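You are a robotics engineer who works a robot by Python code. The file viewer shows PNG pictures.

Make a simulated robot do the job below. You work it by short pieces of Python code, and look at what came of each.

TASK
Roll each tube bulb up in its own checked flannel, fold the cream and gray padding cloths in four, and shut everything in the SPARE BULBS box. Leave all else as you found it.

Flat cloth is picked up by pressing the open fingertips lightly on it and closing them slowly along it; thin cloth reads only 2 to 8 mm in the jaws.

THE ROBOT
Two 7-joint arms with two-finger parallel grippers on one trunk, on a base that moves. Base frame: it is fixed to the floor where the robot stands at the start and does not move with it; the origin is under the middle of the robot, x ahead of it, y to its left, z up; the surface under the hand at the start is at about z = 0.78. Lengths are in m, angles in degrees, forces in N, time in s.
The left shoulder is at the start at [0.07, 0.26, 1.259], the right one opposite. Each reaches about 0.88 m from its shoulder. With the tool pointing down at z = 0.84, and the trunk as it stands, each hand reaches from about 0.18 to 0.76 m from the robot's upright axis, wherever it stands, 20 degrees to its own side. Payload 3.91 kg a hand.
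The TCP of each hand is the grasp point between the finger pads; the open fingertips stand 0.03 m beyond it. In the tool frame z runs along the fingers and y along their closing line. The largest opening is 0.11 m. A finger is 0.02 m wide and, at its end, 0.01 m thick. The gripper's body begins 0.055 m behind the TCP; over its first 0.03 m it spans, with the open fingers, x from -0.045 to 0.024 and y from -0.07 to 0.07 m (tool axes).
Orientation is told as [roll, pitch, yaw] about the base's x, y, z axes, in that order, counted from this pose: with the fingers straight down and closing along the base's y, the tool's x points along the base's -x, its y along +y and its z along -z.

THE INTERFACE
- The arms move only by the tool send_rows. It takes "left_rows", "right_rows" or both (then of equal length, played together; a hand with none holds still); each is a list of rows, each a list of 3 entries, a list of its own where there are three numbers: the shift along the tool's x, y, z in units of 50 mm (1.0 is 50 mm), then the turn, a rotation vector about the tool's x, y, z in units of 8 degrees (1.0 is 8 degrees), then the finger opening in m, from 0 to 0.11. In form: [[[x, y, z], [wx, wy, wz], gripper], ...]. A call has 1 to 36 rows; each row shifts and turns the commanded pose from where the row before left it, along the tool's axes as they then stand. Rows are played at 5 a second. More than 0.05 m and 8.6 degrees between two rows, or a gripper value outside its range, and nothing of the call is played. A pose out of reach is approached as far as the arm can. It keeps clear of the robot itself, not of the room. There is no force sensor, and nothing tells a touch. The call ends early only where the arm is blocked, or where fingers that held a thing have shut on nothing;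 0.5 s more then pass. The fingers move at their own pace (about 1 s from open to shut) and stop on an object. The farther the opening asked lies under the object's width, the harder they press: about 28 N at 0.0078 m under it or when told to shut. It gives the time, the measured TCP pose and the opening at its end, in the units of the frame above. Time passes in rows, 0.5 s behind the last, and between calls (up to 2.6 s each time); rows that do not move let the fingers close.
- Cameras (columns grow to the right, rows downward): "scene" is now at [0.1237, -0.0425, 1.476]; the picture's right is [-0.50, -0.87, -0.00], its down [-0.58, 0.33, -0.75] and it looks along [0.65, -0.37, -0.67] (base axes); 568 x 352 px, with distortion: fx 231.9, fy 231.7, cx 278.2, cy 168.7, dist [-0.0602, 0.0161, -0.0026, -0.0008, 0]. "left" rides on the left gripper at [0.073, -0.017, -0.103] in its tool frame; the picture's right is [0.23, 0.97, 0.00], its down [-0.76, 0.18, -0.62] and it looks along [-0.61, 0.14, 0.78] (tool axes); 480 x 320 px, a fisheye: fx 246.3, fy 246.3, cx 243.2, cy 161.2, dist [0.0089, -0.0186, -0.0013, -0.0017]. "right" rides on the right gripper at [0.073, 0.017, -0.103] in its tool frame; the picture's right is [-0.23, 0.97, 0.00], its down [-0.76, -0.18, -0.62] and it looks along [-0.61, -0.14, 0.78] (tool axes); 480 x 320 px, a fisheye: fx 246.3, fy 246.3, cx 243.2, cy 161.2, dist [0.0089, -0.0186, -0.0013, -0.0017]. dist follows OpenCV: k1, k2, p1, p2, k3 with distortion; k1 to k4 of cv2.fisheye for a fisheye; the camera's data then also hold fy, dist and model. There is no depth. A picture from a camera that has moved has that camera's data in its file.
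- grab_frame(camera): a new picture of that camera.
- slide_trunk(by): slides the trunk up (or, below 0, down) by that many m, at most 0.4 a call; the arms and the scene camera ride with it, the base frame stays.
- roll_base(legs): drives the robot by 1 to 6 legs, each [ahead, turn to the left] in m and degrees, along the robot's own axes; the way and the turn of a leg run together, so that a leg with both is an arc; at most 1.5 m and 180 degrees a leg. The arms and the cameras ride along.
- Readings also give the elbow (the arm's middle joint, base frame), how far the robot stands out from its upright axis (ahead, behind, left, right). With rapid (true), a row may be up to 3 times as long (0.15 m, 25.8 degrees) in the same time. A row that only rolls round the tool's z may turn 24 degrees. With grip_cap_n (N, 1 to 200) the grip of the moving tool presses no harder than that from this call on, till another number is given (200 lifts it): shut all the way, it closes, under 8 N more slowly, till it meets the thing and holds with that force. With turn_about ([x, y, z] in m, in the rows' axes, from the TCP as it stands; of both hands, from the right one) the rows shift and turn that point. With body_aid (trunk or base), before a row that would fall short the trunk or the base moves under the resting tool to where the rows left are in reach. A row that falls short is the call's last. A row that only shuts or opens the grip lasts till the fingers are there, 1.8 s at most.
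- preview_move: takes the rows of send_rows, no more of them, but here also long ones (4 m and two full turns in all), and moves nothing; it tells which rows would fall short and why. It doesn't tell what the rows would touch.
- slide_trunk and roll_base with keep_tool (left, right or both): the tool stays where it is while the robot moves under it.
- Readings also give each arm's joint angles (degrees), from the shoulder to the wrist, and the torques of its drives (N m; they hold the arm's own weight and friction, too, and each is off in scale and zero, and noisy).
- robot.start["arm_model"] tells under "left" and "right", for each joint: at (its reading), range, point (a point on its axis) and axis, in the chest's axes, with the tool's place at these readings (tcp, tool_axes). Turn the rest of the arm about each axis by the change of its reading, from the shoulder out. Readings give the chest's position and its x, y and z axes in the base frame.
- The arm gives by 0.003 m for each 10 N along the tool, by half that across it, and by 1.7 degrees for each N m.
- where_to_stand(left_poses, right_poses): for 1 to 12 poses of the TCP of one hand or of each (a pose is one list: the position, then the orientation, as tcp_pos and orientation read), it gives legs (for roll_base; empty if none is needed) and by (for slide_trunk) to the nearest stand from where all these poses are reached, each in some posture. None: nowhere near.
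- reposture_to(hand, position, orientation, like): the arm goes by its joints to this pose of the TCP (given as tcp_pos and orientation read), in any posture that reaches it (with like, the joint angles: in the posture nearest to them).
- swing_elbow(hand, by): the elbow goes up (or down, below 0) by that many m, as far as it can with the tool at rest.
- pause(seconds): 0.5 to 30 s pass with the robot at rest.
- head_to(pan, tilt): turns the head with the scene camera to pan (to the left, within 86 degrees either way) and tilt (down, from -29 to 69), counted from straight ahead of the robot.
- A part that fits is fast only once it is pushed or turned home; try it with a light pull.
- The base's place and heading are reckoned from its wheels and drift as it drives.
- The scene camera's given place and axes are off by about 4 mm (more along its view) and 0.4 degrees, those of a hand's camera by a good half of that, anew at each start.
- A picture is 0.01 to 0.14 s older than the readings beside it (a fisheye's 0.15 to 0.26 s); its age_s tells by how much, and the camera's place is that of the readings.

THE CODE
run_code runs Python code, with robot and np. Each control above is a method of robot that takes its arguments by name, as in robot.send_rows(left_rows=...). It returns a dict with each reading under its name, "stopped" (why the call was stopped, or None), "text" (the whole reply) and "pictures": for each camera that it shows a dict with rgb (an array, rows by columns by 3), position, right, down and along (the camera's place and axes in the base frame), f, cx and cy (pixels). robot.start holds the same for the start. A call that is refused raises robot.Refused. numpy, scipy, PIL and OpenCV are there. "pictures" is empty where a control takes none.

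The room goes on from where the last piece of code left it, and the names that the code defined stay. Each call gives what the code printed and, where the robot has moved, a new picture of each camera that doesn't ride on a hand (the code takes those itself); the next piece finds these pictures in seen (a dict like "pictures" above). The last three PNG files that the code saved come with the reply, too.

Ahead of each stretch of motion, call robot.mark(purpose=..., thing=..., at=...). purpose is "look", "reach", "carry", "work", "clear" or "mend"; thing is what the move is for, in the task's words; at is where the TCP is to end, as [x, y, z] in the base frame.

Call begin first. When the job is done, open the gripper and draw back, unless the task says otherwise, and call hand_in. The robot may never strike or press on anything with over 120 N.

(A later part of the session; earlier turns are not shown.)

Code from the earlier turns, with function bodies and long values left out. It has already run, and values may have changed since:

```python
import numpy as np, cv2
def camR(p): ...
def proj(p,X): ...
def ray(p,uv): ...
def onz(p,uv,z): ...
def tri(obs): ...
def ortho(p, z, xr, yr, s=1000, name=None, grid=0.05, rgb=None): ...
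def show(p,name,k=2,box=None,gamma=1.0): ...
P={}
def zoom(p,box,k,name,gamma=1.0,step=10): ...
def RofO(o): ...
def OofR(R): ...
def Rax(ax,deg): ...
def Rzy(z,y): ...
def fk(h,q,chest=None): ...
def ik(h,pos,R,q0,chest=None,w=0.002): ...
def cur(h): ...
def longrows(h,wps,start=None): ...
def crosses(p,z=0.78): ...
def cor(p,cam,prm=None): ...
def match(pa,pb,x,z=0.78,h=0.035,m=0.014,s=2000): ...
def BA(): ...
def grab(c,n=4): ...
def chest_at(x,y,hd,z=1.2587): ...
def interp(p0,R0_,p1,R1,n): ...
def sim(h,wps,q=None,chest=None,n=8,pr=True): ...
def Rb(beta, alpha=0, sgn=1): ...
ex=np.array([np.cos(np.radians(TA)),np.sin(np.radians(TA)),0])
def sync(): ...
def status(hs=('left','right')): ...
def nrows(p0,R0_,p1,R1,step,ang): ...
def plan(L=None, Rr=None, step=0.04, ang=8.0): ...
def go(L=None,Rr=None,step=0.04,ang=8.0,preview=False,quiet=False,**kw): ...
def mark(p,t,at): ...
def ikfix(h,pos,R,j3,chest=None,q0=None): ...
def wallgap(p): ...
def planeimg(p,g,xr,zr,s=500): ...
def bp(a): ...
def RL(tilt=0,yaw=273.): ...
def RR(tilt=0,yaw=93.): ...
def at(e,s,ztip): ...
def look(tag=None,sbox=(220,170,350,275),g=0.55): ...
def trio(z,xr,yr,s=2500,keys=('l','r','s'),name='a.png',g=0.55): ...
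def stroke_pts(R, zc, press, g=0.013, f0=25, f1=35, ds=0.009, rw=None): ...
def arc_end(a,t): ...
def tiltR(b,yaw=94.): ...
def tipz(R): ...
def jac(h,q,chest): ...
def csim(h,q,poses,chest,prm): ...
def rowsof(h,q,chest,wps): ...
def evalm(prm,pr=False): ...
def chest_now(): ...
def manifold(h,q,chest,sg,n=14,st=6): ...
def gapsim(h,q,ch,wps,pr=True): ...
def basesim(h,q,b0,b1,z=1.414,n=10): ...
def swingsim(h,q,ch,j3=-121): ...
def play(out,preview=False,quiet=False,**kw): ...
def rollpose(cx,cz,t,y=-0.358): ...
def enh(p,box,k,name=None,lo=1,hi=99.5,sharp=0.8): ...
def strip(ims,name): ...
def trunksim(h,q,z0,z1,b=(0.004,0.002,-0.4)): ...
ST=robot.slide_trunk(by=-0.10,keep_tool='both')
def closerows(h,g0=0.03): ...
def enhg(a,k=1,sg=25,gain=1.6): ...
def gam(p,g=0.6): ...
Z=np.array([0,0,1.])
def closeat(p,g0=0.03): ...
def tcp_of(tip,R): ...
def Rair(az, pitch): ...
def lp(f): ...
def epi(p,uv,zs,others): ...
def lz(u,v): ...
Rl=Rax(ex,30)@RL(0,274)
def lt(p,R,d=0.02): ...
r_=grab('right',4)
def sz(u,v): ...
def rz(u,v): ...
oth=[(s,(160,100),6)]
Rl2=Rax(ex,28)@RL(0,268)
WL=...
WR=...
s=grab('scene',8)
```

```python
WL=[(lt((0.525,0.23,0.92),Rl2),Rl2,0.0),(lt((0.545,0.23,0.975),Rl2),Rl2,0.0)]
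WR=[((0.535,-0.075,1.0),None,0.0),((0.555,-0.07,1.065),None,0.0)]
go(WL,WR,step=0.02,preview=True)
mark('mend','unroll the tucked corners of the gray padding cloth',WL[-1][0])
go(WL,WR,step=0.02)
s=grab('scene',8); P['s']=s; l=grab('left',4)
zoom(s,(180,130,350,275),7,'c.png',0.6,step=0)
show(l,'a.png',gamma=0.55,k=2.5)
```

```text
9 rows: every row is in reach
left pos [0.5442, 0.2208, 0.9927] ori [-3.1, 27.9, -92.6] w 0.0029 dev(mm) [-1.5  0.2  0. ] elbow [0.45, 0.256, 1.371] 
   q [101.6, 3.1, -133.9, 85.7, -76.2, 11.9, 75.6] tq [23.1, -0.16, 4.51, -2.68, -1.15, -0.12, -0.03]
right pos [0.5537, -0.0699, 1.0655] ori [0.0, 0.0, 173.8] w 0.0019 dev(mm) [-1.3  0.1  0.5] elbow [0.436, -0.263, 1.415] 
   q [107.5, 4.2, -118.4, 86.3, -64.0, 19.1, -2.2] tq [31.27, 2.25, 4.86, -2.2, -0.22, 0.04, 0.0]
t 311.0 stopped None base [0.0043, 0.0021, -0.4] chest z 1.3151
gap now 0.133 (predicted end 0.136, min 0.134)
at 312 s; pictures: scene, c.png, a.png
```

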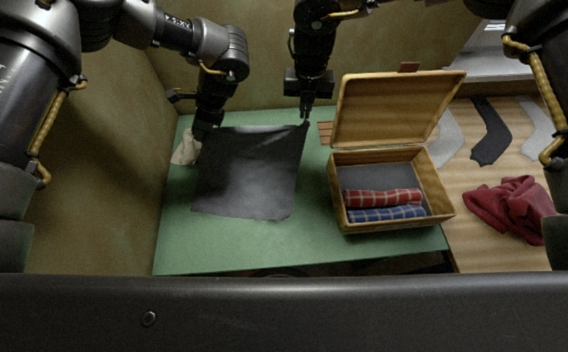

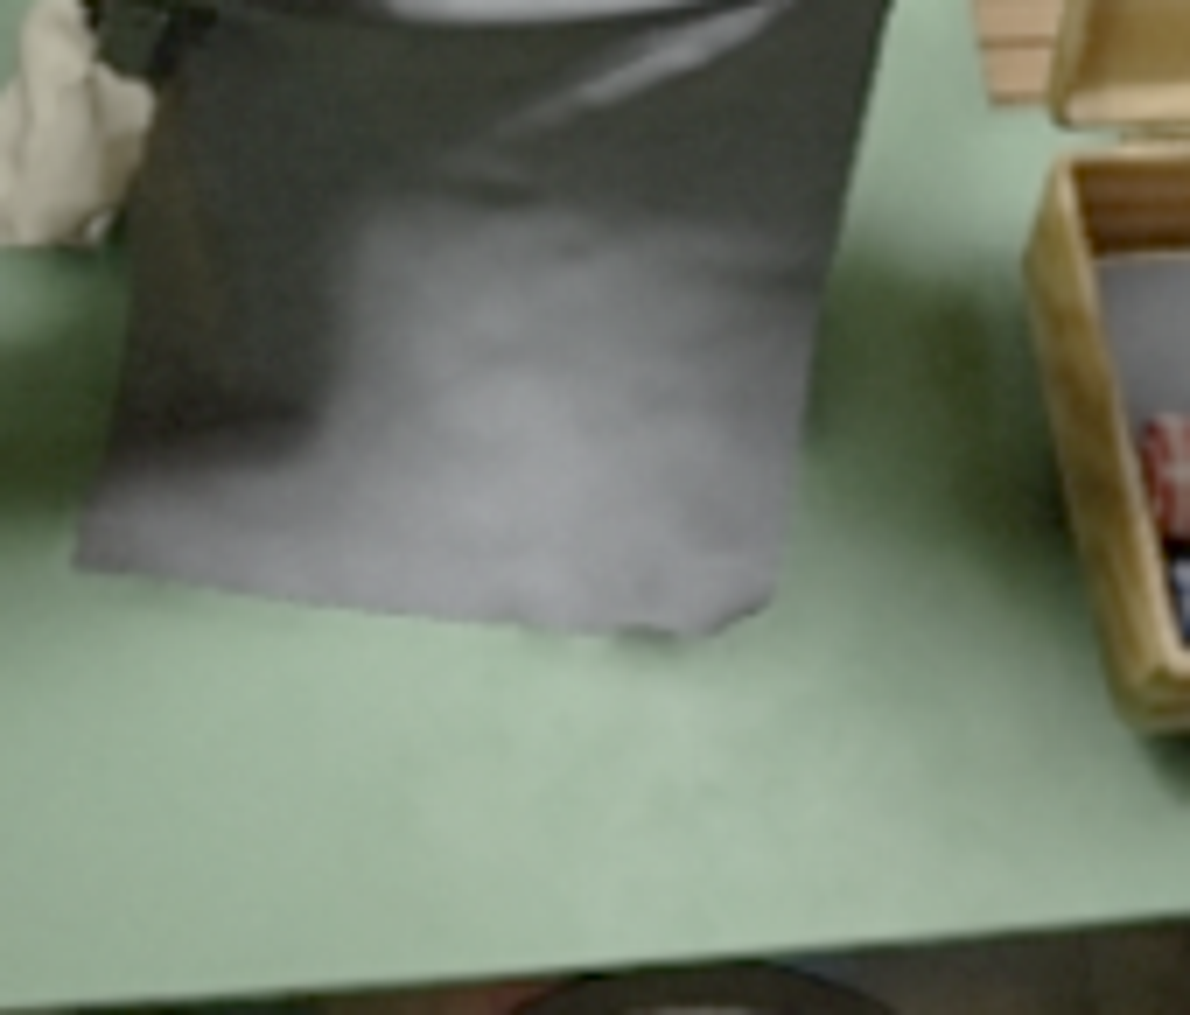

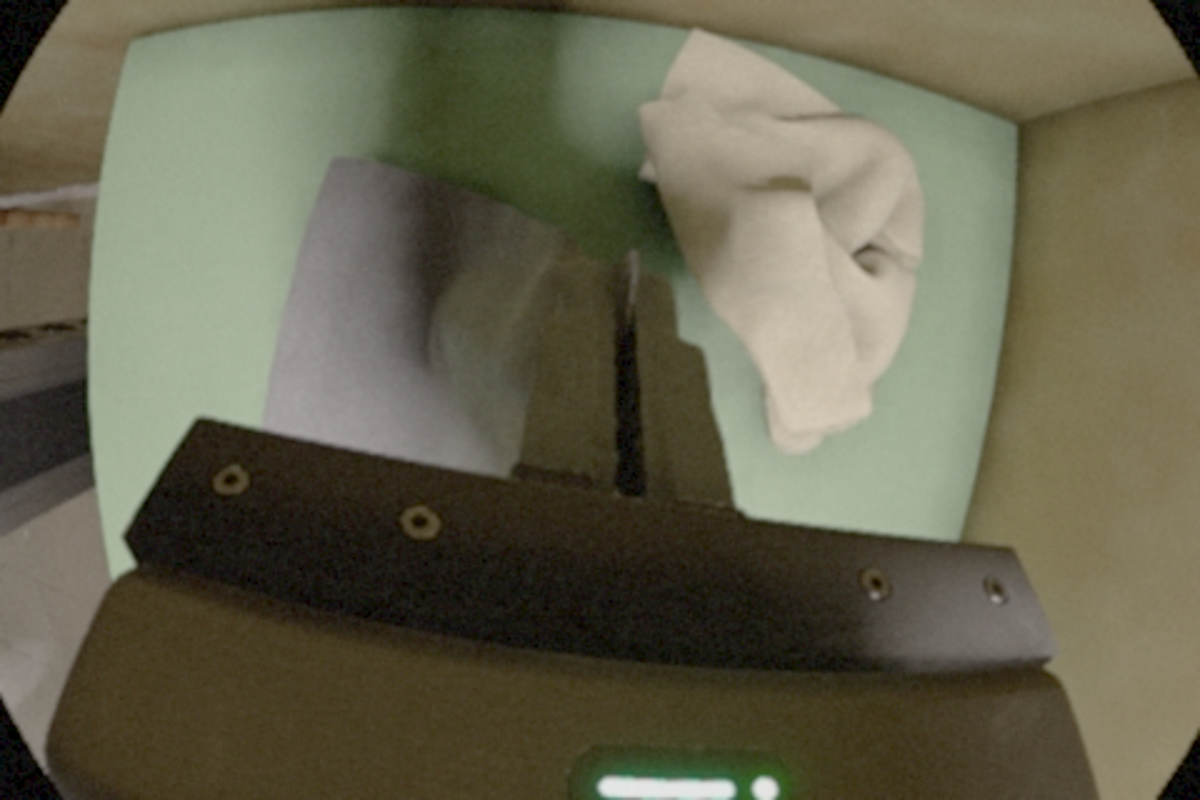

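```python
WL=[(lt((0.545,0.222,0.99),Rl2),Rl2,0.0)]
WR=[((0.562,-0.072,1.11),None,0.0)]
go(WL,WR,step=0.016)
s=grab('scene',8); P['s']=s
ortho(s,0.783,(0.30,0.62),(-0.14,0.32),s=2600,name='a.png',grid=0.02,rgb=gam(s))
```

```text
left pos [0.544, 0.2128, 1.0078] ori [-3.1, 27.9, -92.5] w 0.0029 dev(mm) [-1.7  0.2  0.1] elbow [0.448, 0.251, 1.381] 
   q [103.1, 2.5, -132.8, 86.1, -77.4, 13.3, 75.7] tq [23.64, 0.45, 4.93, -2.15, -1.12, -0.1, 0.0]
right pos [0.5608, -0.0717, 1.1104] ori [0.0, 0.0, 173.8] w 0.0019 dev(mm) [-1.2  0.3  0.4] elbow [0.427, -0.264, 1.443] 
   q [111.8, 4.4, -117.0, 84.8, -66.8, 23.8, -4.2] tq [31.08, 1.99, 5.14, -2.78, -0.09, -0.01, 0.03]
t 313.1 stopped None base [0.0043, 0.0021, -0.4] chest z 1.315
gap now 0.138 (predicted end 0.143, min 0.137)
at 314 s; pictures: scene, a.png
```

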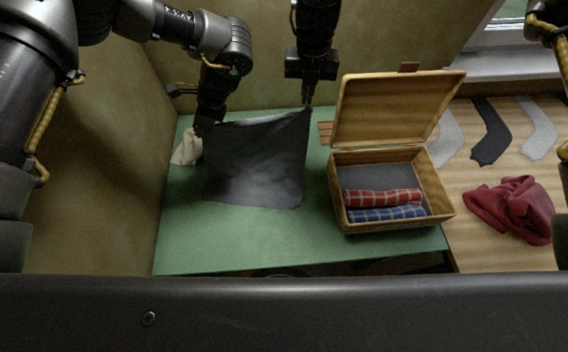

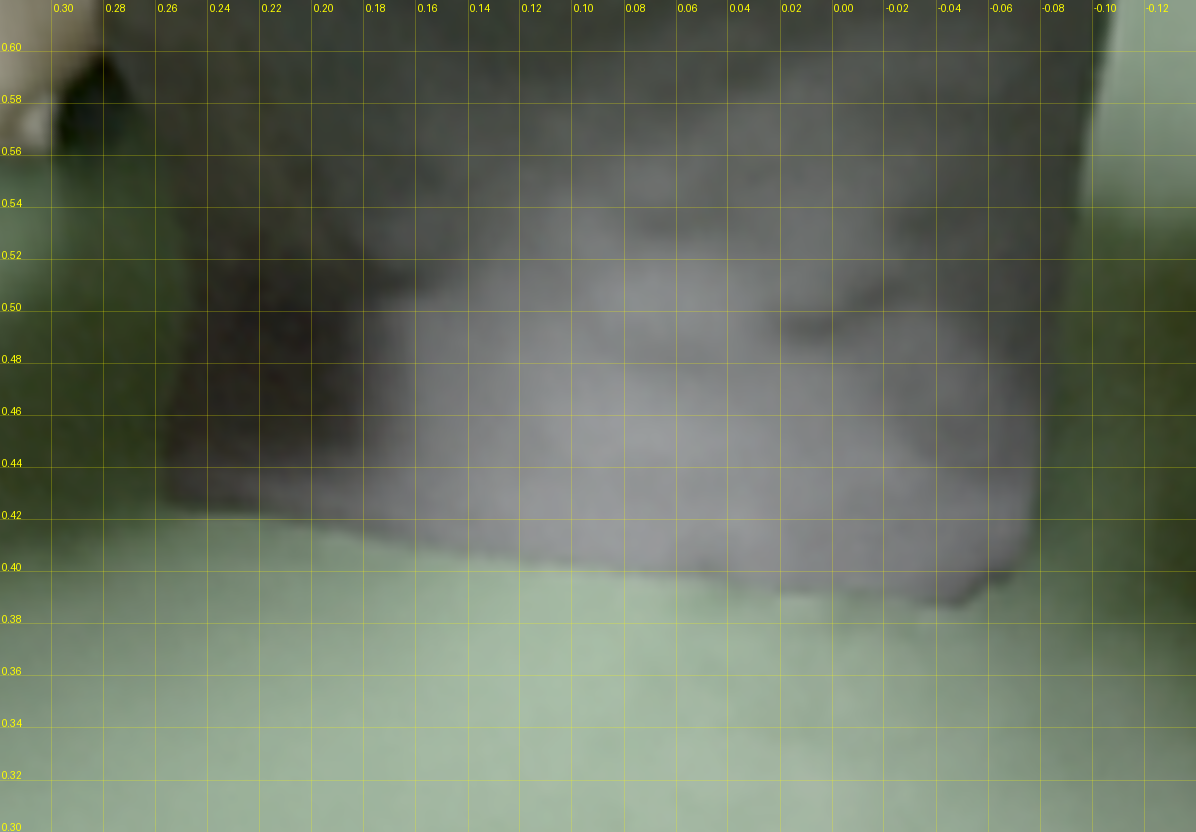

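```python
def Rleft(b,yaw):  # tilt about the closing axis, fingers toward the hand's own camera side
    R0=RofO([0,0,yaw]); return Rax(R0[:,1],b)@R0
print(Rleft(20,263).round(2))
q=ST['left_joint angles']; ch=chest_now()
for b in (16,19,22,25):
    R=Rleft(b,263); print(b,end='')
    gapsim('left',q,ch,[(lt((0.545,0.222,0.85),Rl2),Rl2,0.03),(lt((0.50,0.23,0.885),Rl2),Rl2,0.03),(tcp_of((0.444,0.24,0.81),R),R,0.03),(tcp_of((0.444,0.24,0.785),R),R,0.03)])
```

```text
[[ 0.11  0.99  0.04]
 [ 0.93 -0.12  0.34]
 [ 0.34 -0.   -0.94]]
16  -> [  80.   15. -131.   96.  -63.  -18.   78.] elbow [0.438 0.33  1.23 ] gap min 0.058 end 0.058
19  -> [  80.   12. -133.   95.  -65.  -17.   81.] elbow [0.441 0.312 1.228] gap min 0.076 end 0.076
22  -> [  80.    9. -134.   94.  -67.  -17.   83.] elbow [0.442 0.294 1.226] gap min 0.095 end 0.095
25  -> [  79.    6. -135.   92.  -69.  -16.   85.] elbow [0.443 0.276 1.223] gap min 0.113 end 0.113
at 314 s; pictures: none, as the robot has not moved
```

```python
RLp=Rleft(23,263); RRp=RR(0,83)
WL=[(lt((0.555,0.222,0.91),Rl2),Rl2,0.0),(lt((0.545,0.222,0.85),Rl2),Rl2,0.0),(lt((0.55,0.222,0.845),Rl2),Rl2,0.03,1),(lt((0.552,0.222,0.848),Rl2),Rl2,0.03,2),(lt((0.53,0.225,0.89),Rl2),Rl2,0.03),(tcp_of((0.47,0.238,0.875),RLp),RLp,0.03),(tcp_of((0.444,0.24,0.822),RLp),RLp,0.03)]
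WR=[((0.565,-0.07,1.0),None,0.0),((0.55,-0.07,0.92),None,0.0),((0.553,-0.07,0.915),None,0.03,1),((0.555,-0.07,0.918),None,0.03,2),((0.52,-0.06,0.935),RR(0,160),0.03),((0.45,-0.05,0.915),RR(0,120),0.03),((0.409,-0.047,0.85),RRp,0.03)]
gapsim('left',q,ch,[(w[0],w[1],0.03) for w in WL])
go(WL,WR,step=0.035,preview=True)
mark('work','lay the gray padding cloth out flat',WL[1][0])
go(WL[:4],WR[:4],step=0.035,quiet=True)
mark('reach','near corners of the gray padding cloth',WL[-1][0])
go(WL[4:],WR[4:],step=0.035,ang=8.4)
look('g13',sbox=(180,130,350,275))
```

```text
-> [  85.    9. -134.   99.  -70.  -14.   87.] elbow [0.449 0.292 1.257] gap min 0.093 end 0.097
22 rows: every row is in reach
left pos [0.4417, 0.2283, 0.8494] ori [0.5, 23.3, -96.3] w 0.03 dev(mm) [-0.9 -0.1 -0.2] elbow [0.449, 0.287, 1.26] 
   q [84.9, 7.8, -135.1, 99.7, -69.1, -14.1, 88.7] tq [20.62, -0.56, 4.39, 0.95, -0.89, -0.05, -0.02]
right pos [0.4081, -0.0464, 0.8494] ori [0.0, 0.3, 82.7] w 0.0298 dev(mm) [-0.9  0.6 -0.6] elbow [0.434, -0.26, 1.206] 
   q [75.1, 3.9, -112.8, 96.4, -68.1, -17.3, 99.0] tq [27.45, -0.48, 6.08, 2.13, -0.16, 0.1, -0.05]
t 319.3 stopped None base [0.0043, 0.0021, -0.4] chest z 1.3152
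gap now 0.102 (predicted end 0.098, min 0.097)
at 319 s; pictures: scene, a.png, b.png, c.png
```

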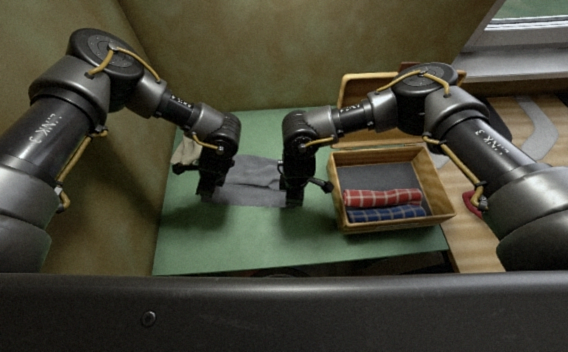

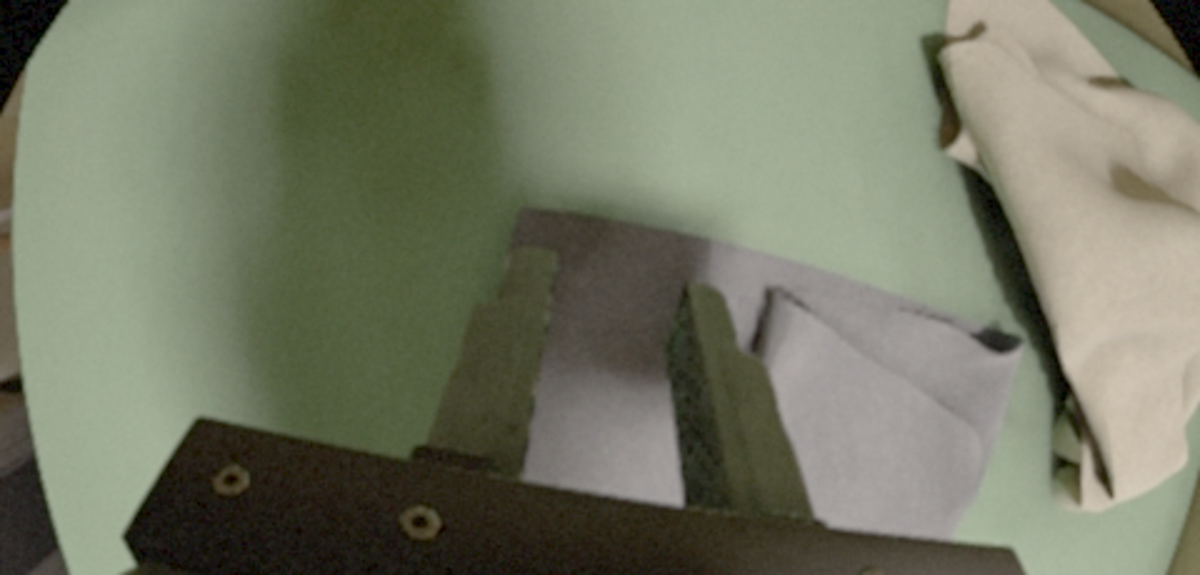

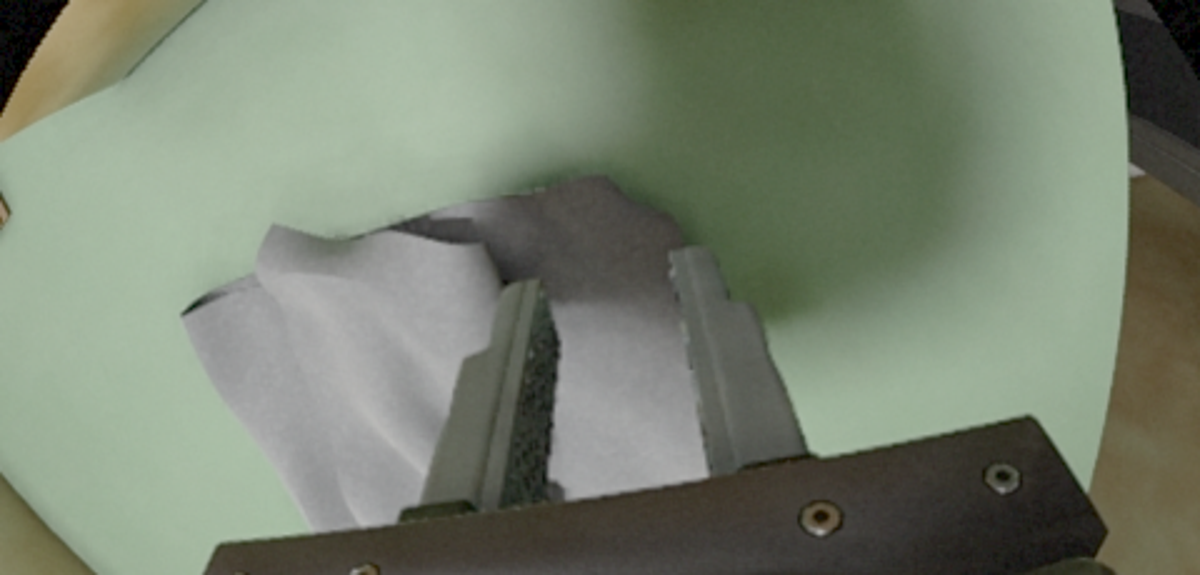

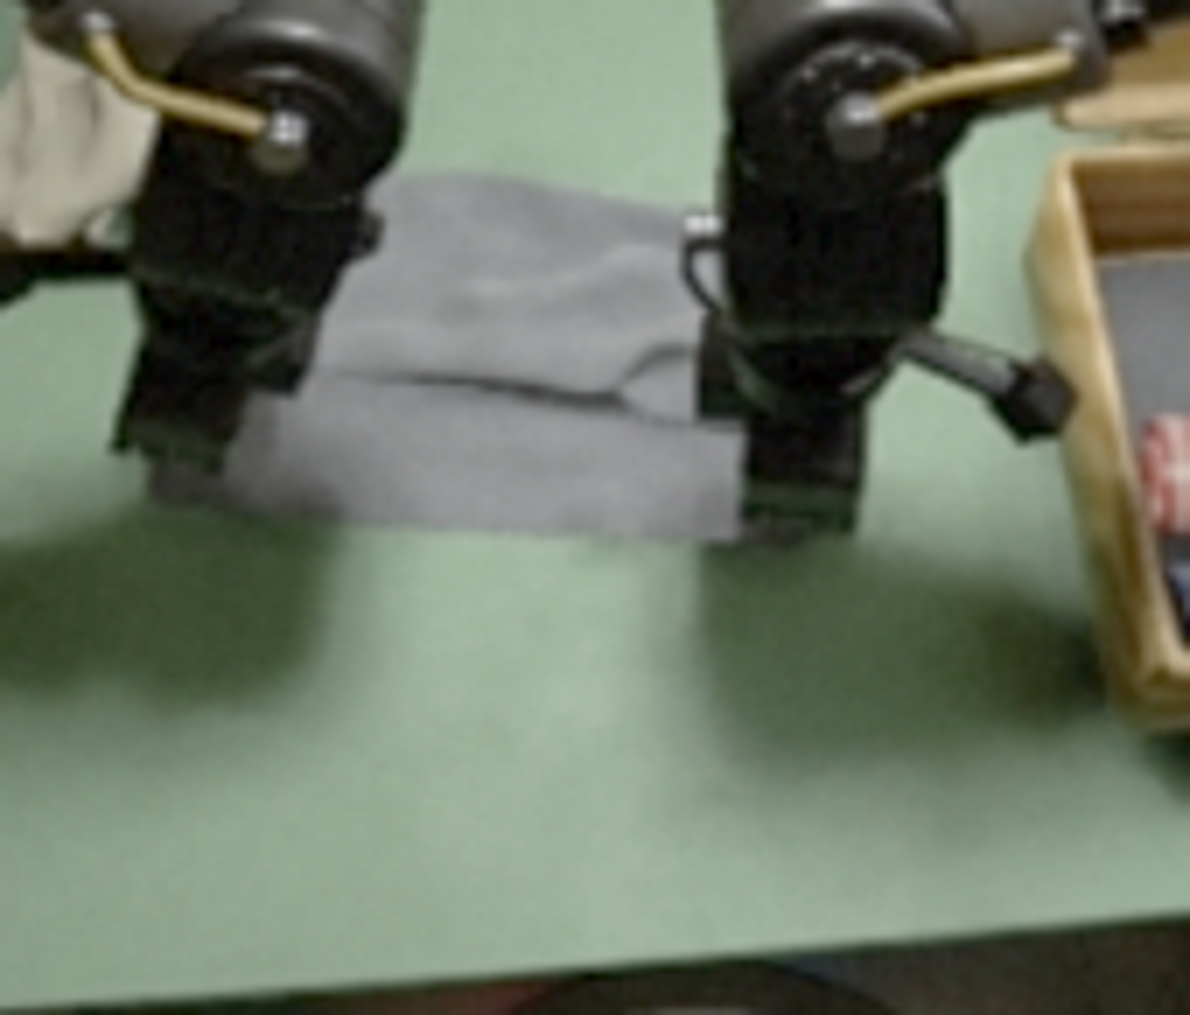

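```python
ortho(P['l'],0.783,(0.38,0.54),(0.16,0.30),s=6000,name='a.png',grid=0.02,rgb=gam(P['l']))
ortho(P['r'],0.783,(0.35,0.51),(-0.10,0.04),s=6000,name='b.png',grid=0.02,rgb=gam(P['r']))
```

```text
at 319 s; pictures: a.png, b.png
```

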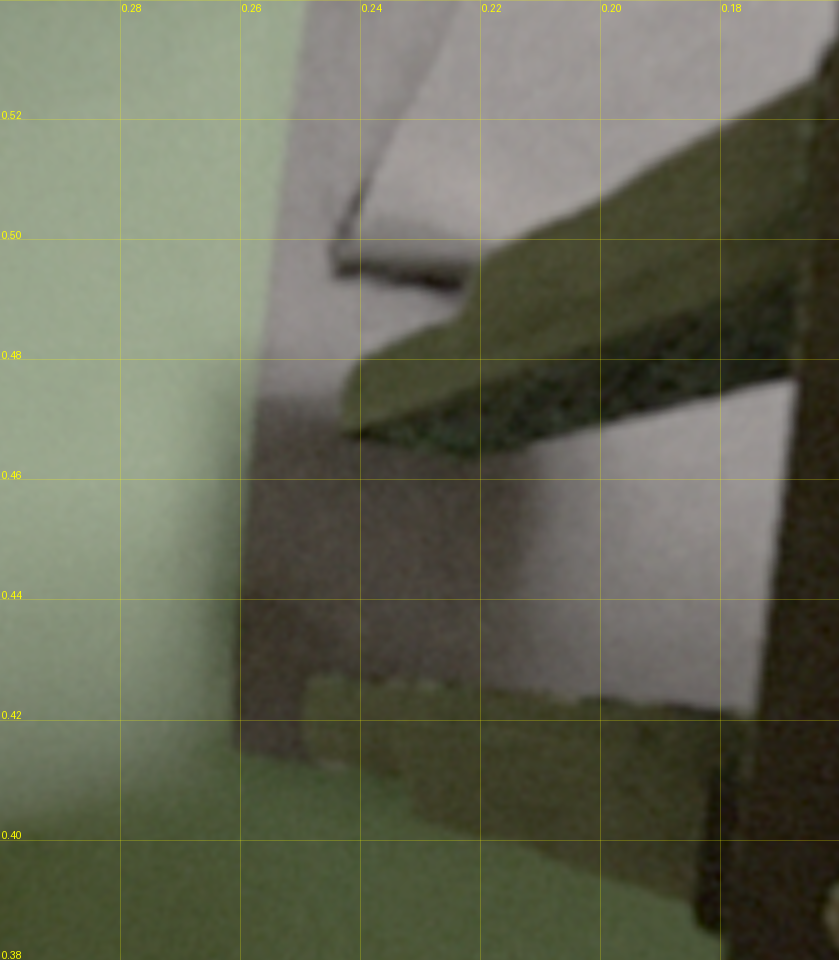

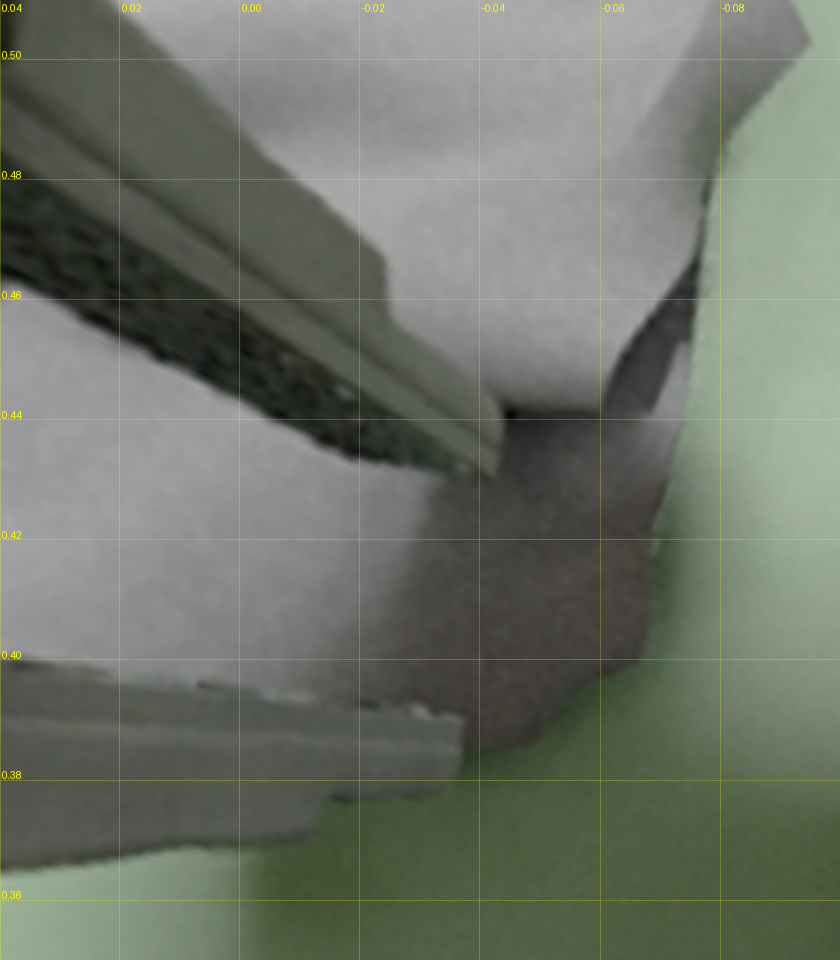

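```python
def pinchrows(p,g0=0.03,lift=(0.012,0.04)):
    p=np.array(p,float)
    return [(p+0.008*Z,None,g0,1),(p,None,g0,1)]+closeat(p,g0)+[(p-0.0001*Z,None,0.0,1),(p,None,0.0,1)]+[(p+h*Z,None,0.0,1) for h in lift]
pl=tcp_of((0.4345,0.246,0.79),RLp); pl[2]=0.7787+tipz(RLp)
prr=np.array([0.4075,-0.043,0.8095]); print(pl)
go(pinchrows(pl),pinchrows(prr),grip_cap_n=18)
look('g14',sbox=(180,130,350,275))
```

```text
[0.433 0.234 0.81 ]
left pos [0.4308, 0.2341, 0.8493] ori [0.3, 23.2, -96.5] w 0.0022 dev(mm) [-2.3 -0.3 -0.9] elbow [0.446, 0.303, 1.248] 
   q [82.9, 10.5, -131.5, 101.9, -73.0, -16.9, 89.1] tq [20.51, -0.94, 4.82, 1.2, -0.92, -0.13, 0.09]
right pos [0.4069, -0.0429, 0.8497] ori [-0.3, 0.2, 82.9] w 0.0 dev(mm) [-0.6  0.1  0.2] elbow [0.434, -0.255, 1.208] 
   q [75.5, 3.2, -113.4, 96.6, -67.8, -17.4, 99.8] tq [26.36, -0.37, 5.75, 1.95, -0.12, 0.15, -0.04]
t 328.6 stopped None base [0.0043, 0.0021, -0.4] chest z 1.3145
gap now 0.086 (predicted end 0.084, min 0.082)
at 329 s; pictures: scene, a.png, b.png, c.png
```

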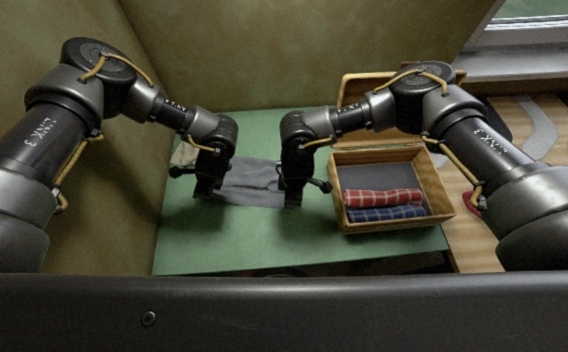

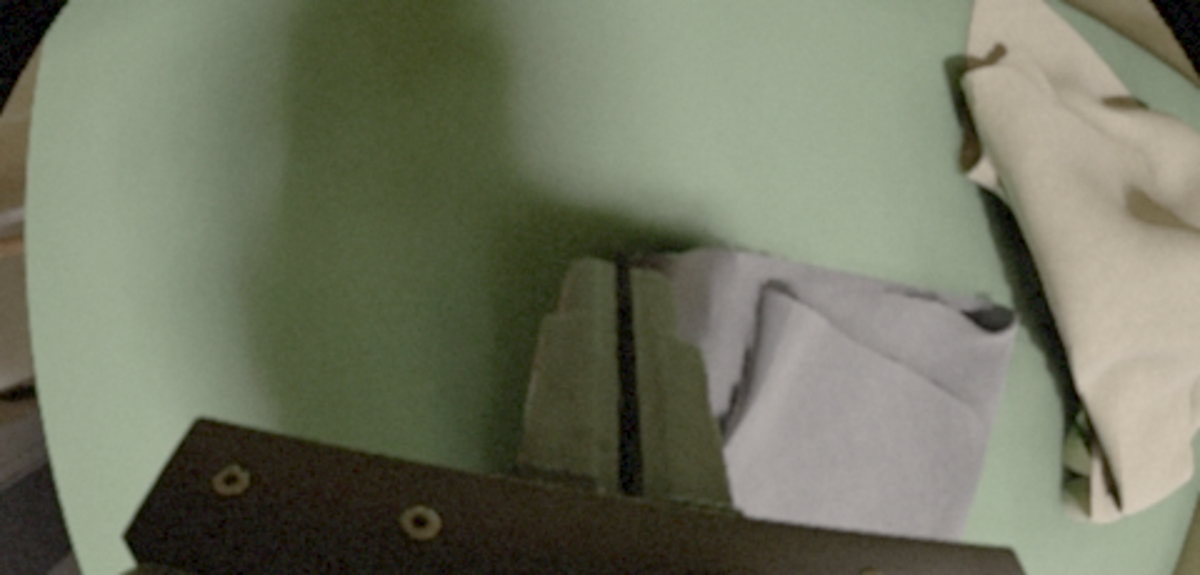

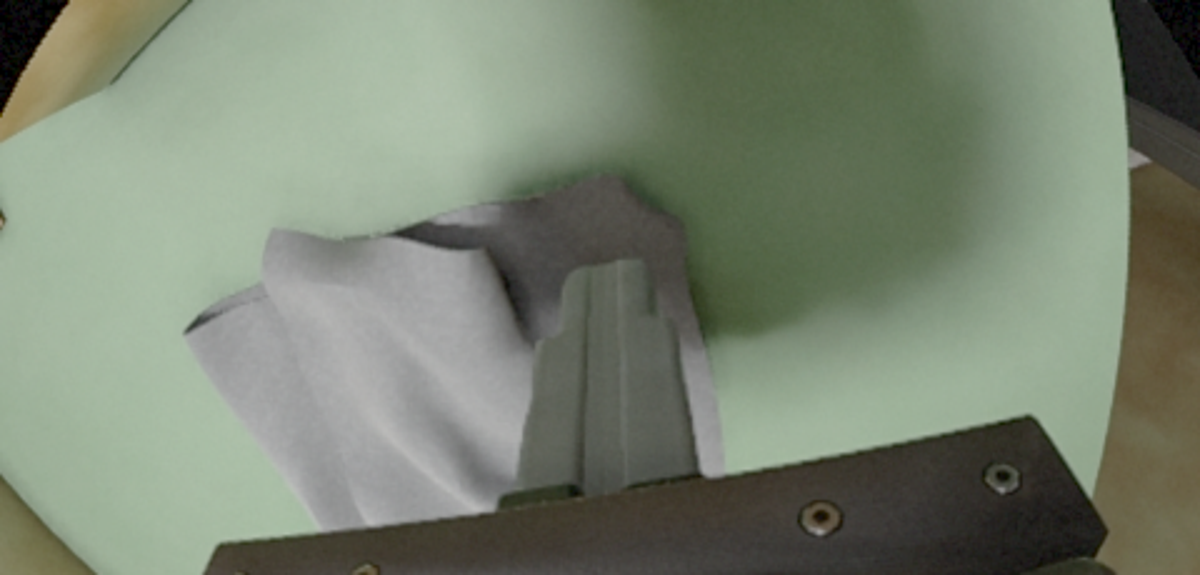

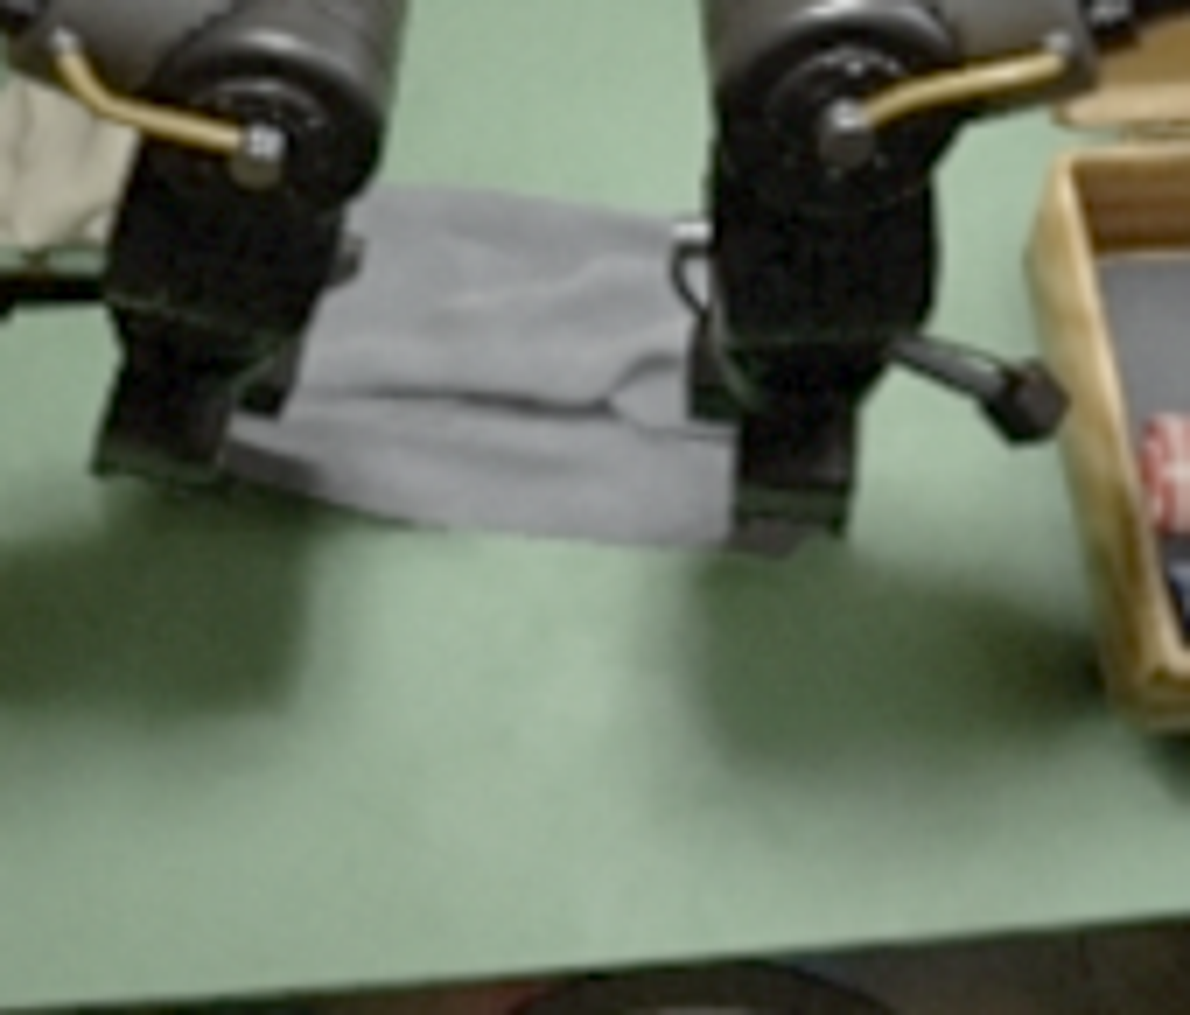

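```python
ortho(P['r'],0.783,(0.35,0.51),(-0.10,0.04),s=6000,name='b.png',grid=0.02,rgb=gam(P['r']))
enh(P['r'],(190,55,310,160),9,'a.png',lo=0.5,hi=70)
```

```text
at 329 s; pictures: b.png, a.png
```

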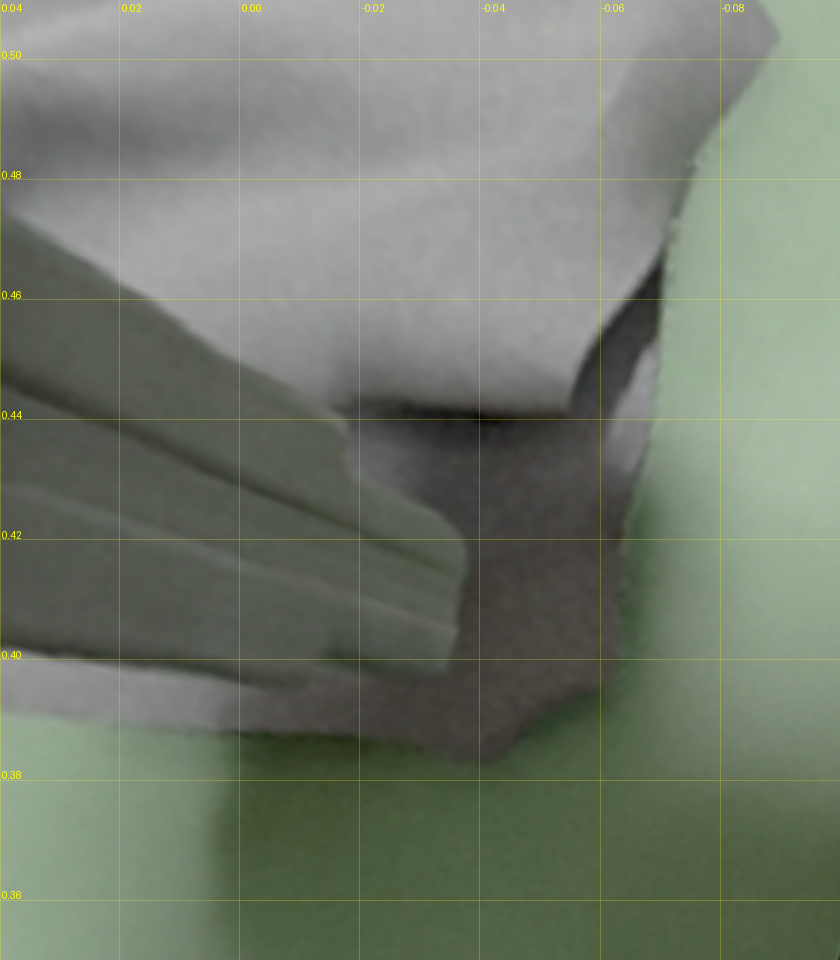

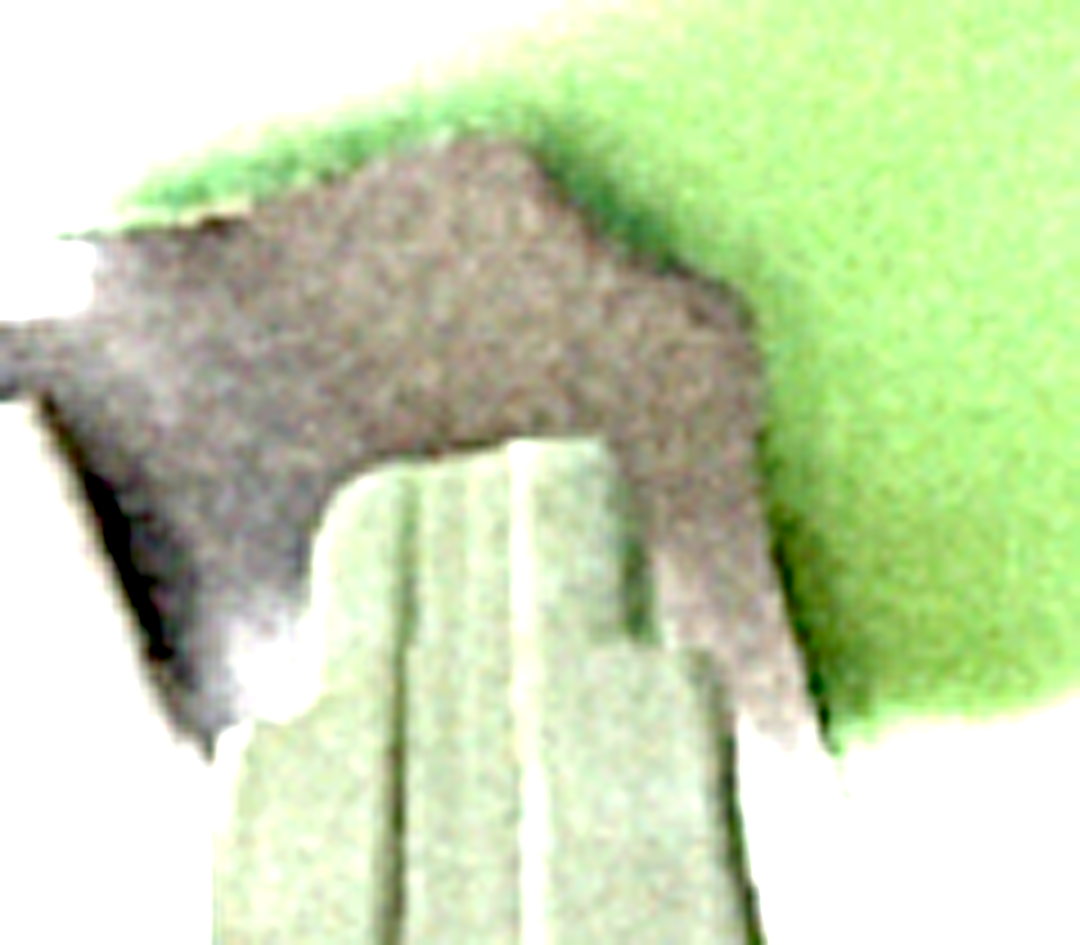

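```python
prr=np.array([0.411,-0.027,0.809])
mark('mend','right near corner of the gray padding cloth',prr)
go(None,[(prr+0.03*Z,None,0.03,2),(prr+0.018*Z,None,0.03,1)]+pinchrows(prr),grip_cap_n=18)
look('g15',sbox=(180,130,350,275))
```

```text
right pos [0.4106, -0.0271, 0.8485] ori [0.0, 0.2, 83.2] w 0.0022 dev(mm) [-0.4 -0.1 -0.5] elbow [0.432, -0.242, 1.203] 
   q [74.7, 1.2, -112.0, 93.3, -68.7, -16.6, 98.3] tq [28.12, -0.53, 6.31, 2.01, -0.26, 0.17, -0.02]
t 332.9 stopped None base [0.0043, 0.0021, -0.4] chest z 1.3145
at 333 s; pictures: scene, a.png, b.png, c.png
```

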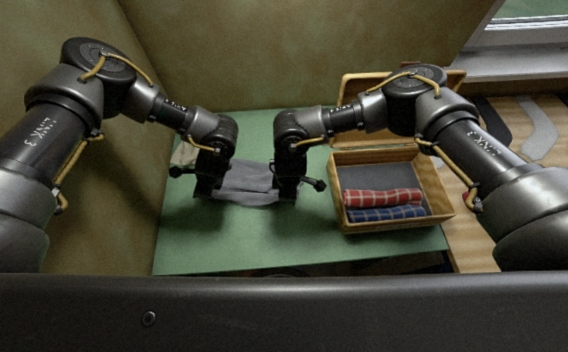

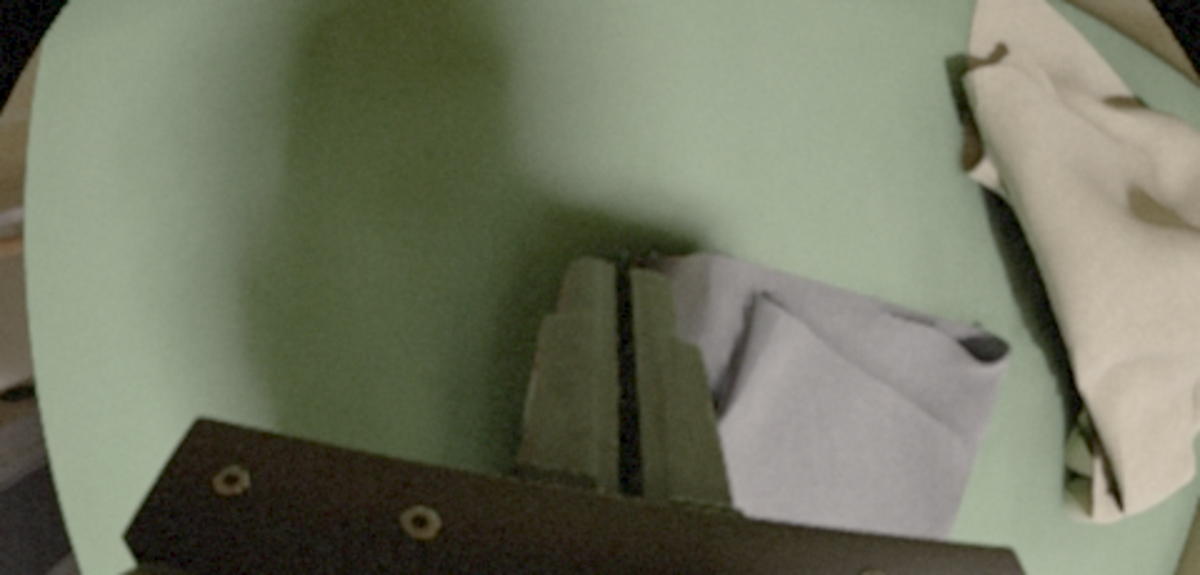

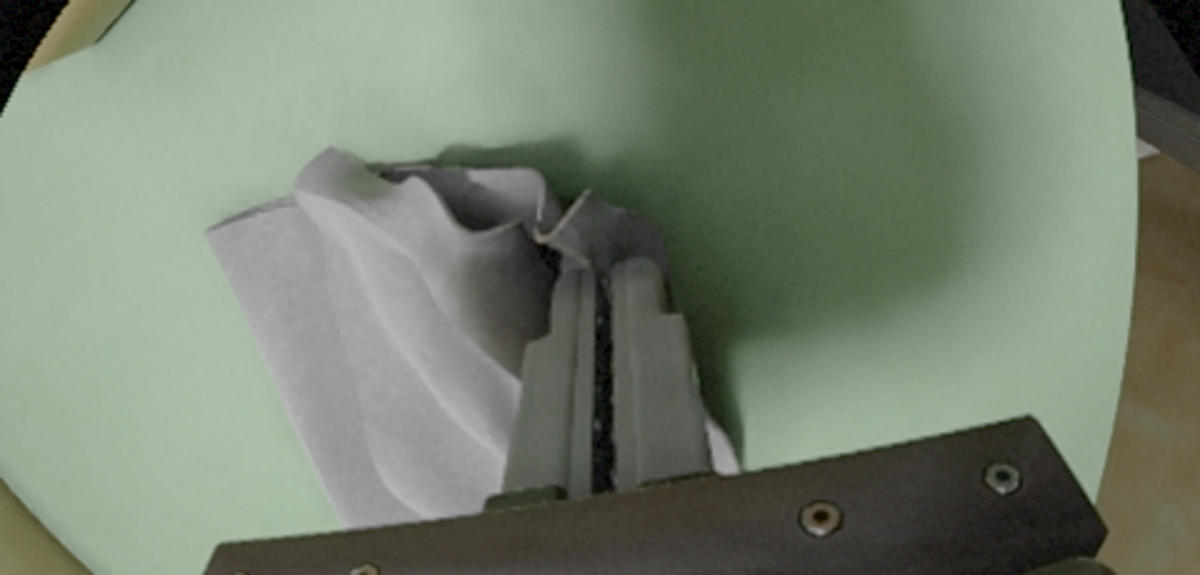

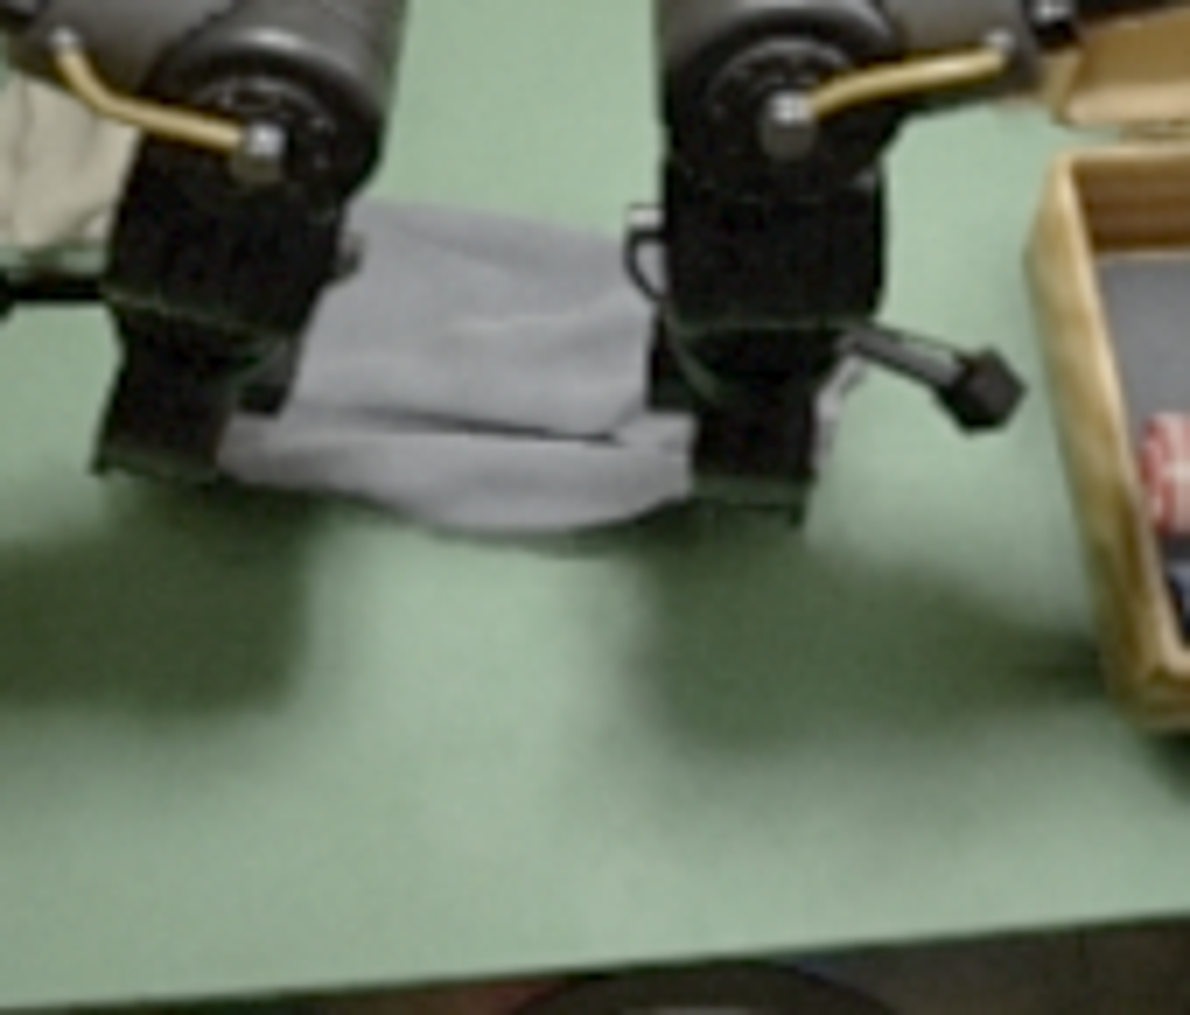

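```python
Y=np.array([0,1.,0]); X_=np.array([1.,0,0])
def RLf(t,b=25,yaw=270): return Rax(Y,t)@Rleft(b,yaw)
def RRf(t,yaw=90): return Rax(Y,t)@RR(0,yaw)
yl,yr=0.212,-0.062
def pair(x,z,t,g=0.0,e=None,dl=(0,0,0),dr=(0,0,0)):
    a=(tcp_of(np.array((x,yl,z+0.003))+dl,RLf(t)),RLf(t),g); b=(tcp_of(np.array((x,yr,z))+dr,RRf(t)),RRf(t),g)
    return (a+(e,),b+(e,)) if e else (a,b)
def both(ws,**kw): return go([w[0] for w in ws],[w[1] for w in ws],**kw)
ws=[pair(0.43,0.93,0,dl=(0.008,0.015,0),dr=(-0.005,0.015,0)),pair(0.40,1.08,5),pair(0.34,1.17,12),pair(0.285,1.19,18)]
print(RLf(18).round(2))
gapsim('left',ST['left_joint angles'],chest_now(),[(w[0][0],w[0][1],0.03) for w in ws])
gapsim('right',ST['right_joint angles'],chest_now(),[(w[1][0],w[1][1],0.03) for w in ws])
both(ws,step=0.035,preview=True)
```

```text
[[ 0.13  0.95 -0.28]
 [ 0.91 -0.    0.42]
 [ 0.4  -0.31 -0.86]]
  -> [ 141.   10. -118.  138.  -59.   50.  111.] elbow [0.324 0.299 1.599] gap min 0.079 end 0.081
  -> [125.  13. -96. 129. -57.  42. 126.] elbow [ 0.379 -0.314  1.528] gap min 0.636 end 0.698
15 rows: every row is in reach
at 333 s; pictures: scene
```

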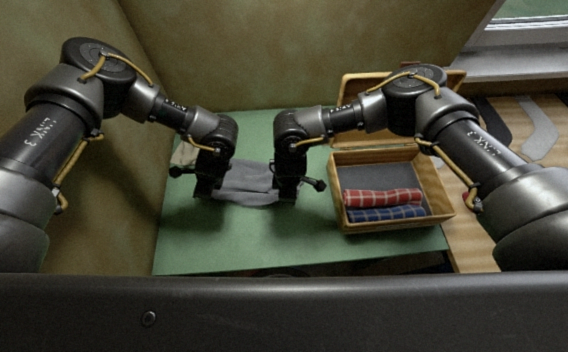

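```python
def RLf(t,b=30,yaw=270): return Rax(Y,t)@Rleft(b,yaw)
ws=[pair(0.43,0.93,0,dl=(0.008,0.015,0),dr=(-0.005,0.015,0)),pair(0.41,1.09,5),pair(0.36,1.185,12),pair(0.285,1.20,18)]
mark('work','fold the gray padding cloth in half',ws[-1][0][0])
both(ws,step=0.035)
```

```text
left pos [0.2884, 0.1963, 1.2272] ori [-20.0, 28.5, -99.8] w 0.0022 dev(mm) [-4.6 -0.7 -0.5] elbow [0.333, 0.281, 1.592] 
   q [138.8, 7.8, -112.8, 137.7, -65.4, 52.8, 111.7] tq [13.6, 2.15, 4.22, -3.09, -0.72, 0.51, 0.05]
right pos [0.2914, -0.0617, 1.2288] ori [17.5, -0.1, 89.9] w 0.0022 dev(mm) [-2.9  0.3  0.3] elbow [0.386, -0.317, 1.517] 
   q [122.5, 12.9, -90.2, 129.0, -62.2, 43.4, 126.9] tq [21.21, 1.9, 4.92, -3.66, 0.21, 0.46, -0.03]
t 337.0 stopped None base [0.0042, 0.0021, -0.4] chest z 1.3149
gap now 0.099 (predicted end 0.110, min 0.095)
at 337 s; pictures: scene
```

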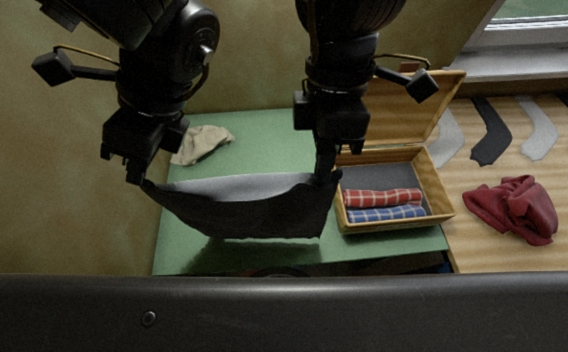

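```python
look('g16')
s=grab('scene',8); P['s']=s
zoom(s,(150,130,380,280),6,'c.png',0.45,step=0)
show(P['l'],'a.png',gamma=0.55,k=2.5); show(P['r'],'b.png',gamma=0.55,k=2.5)
```

```text
at 340 s; pictures: c.png, a.png, b.png
```

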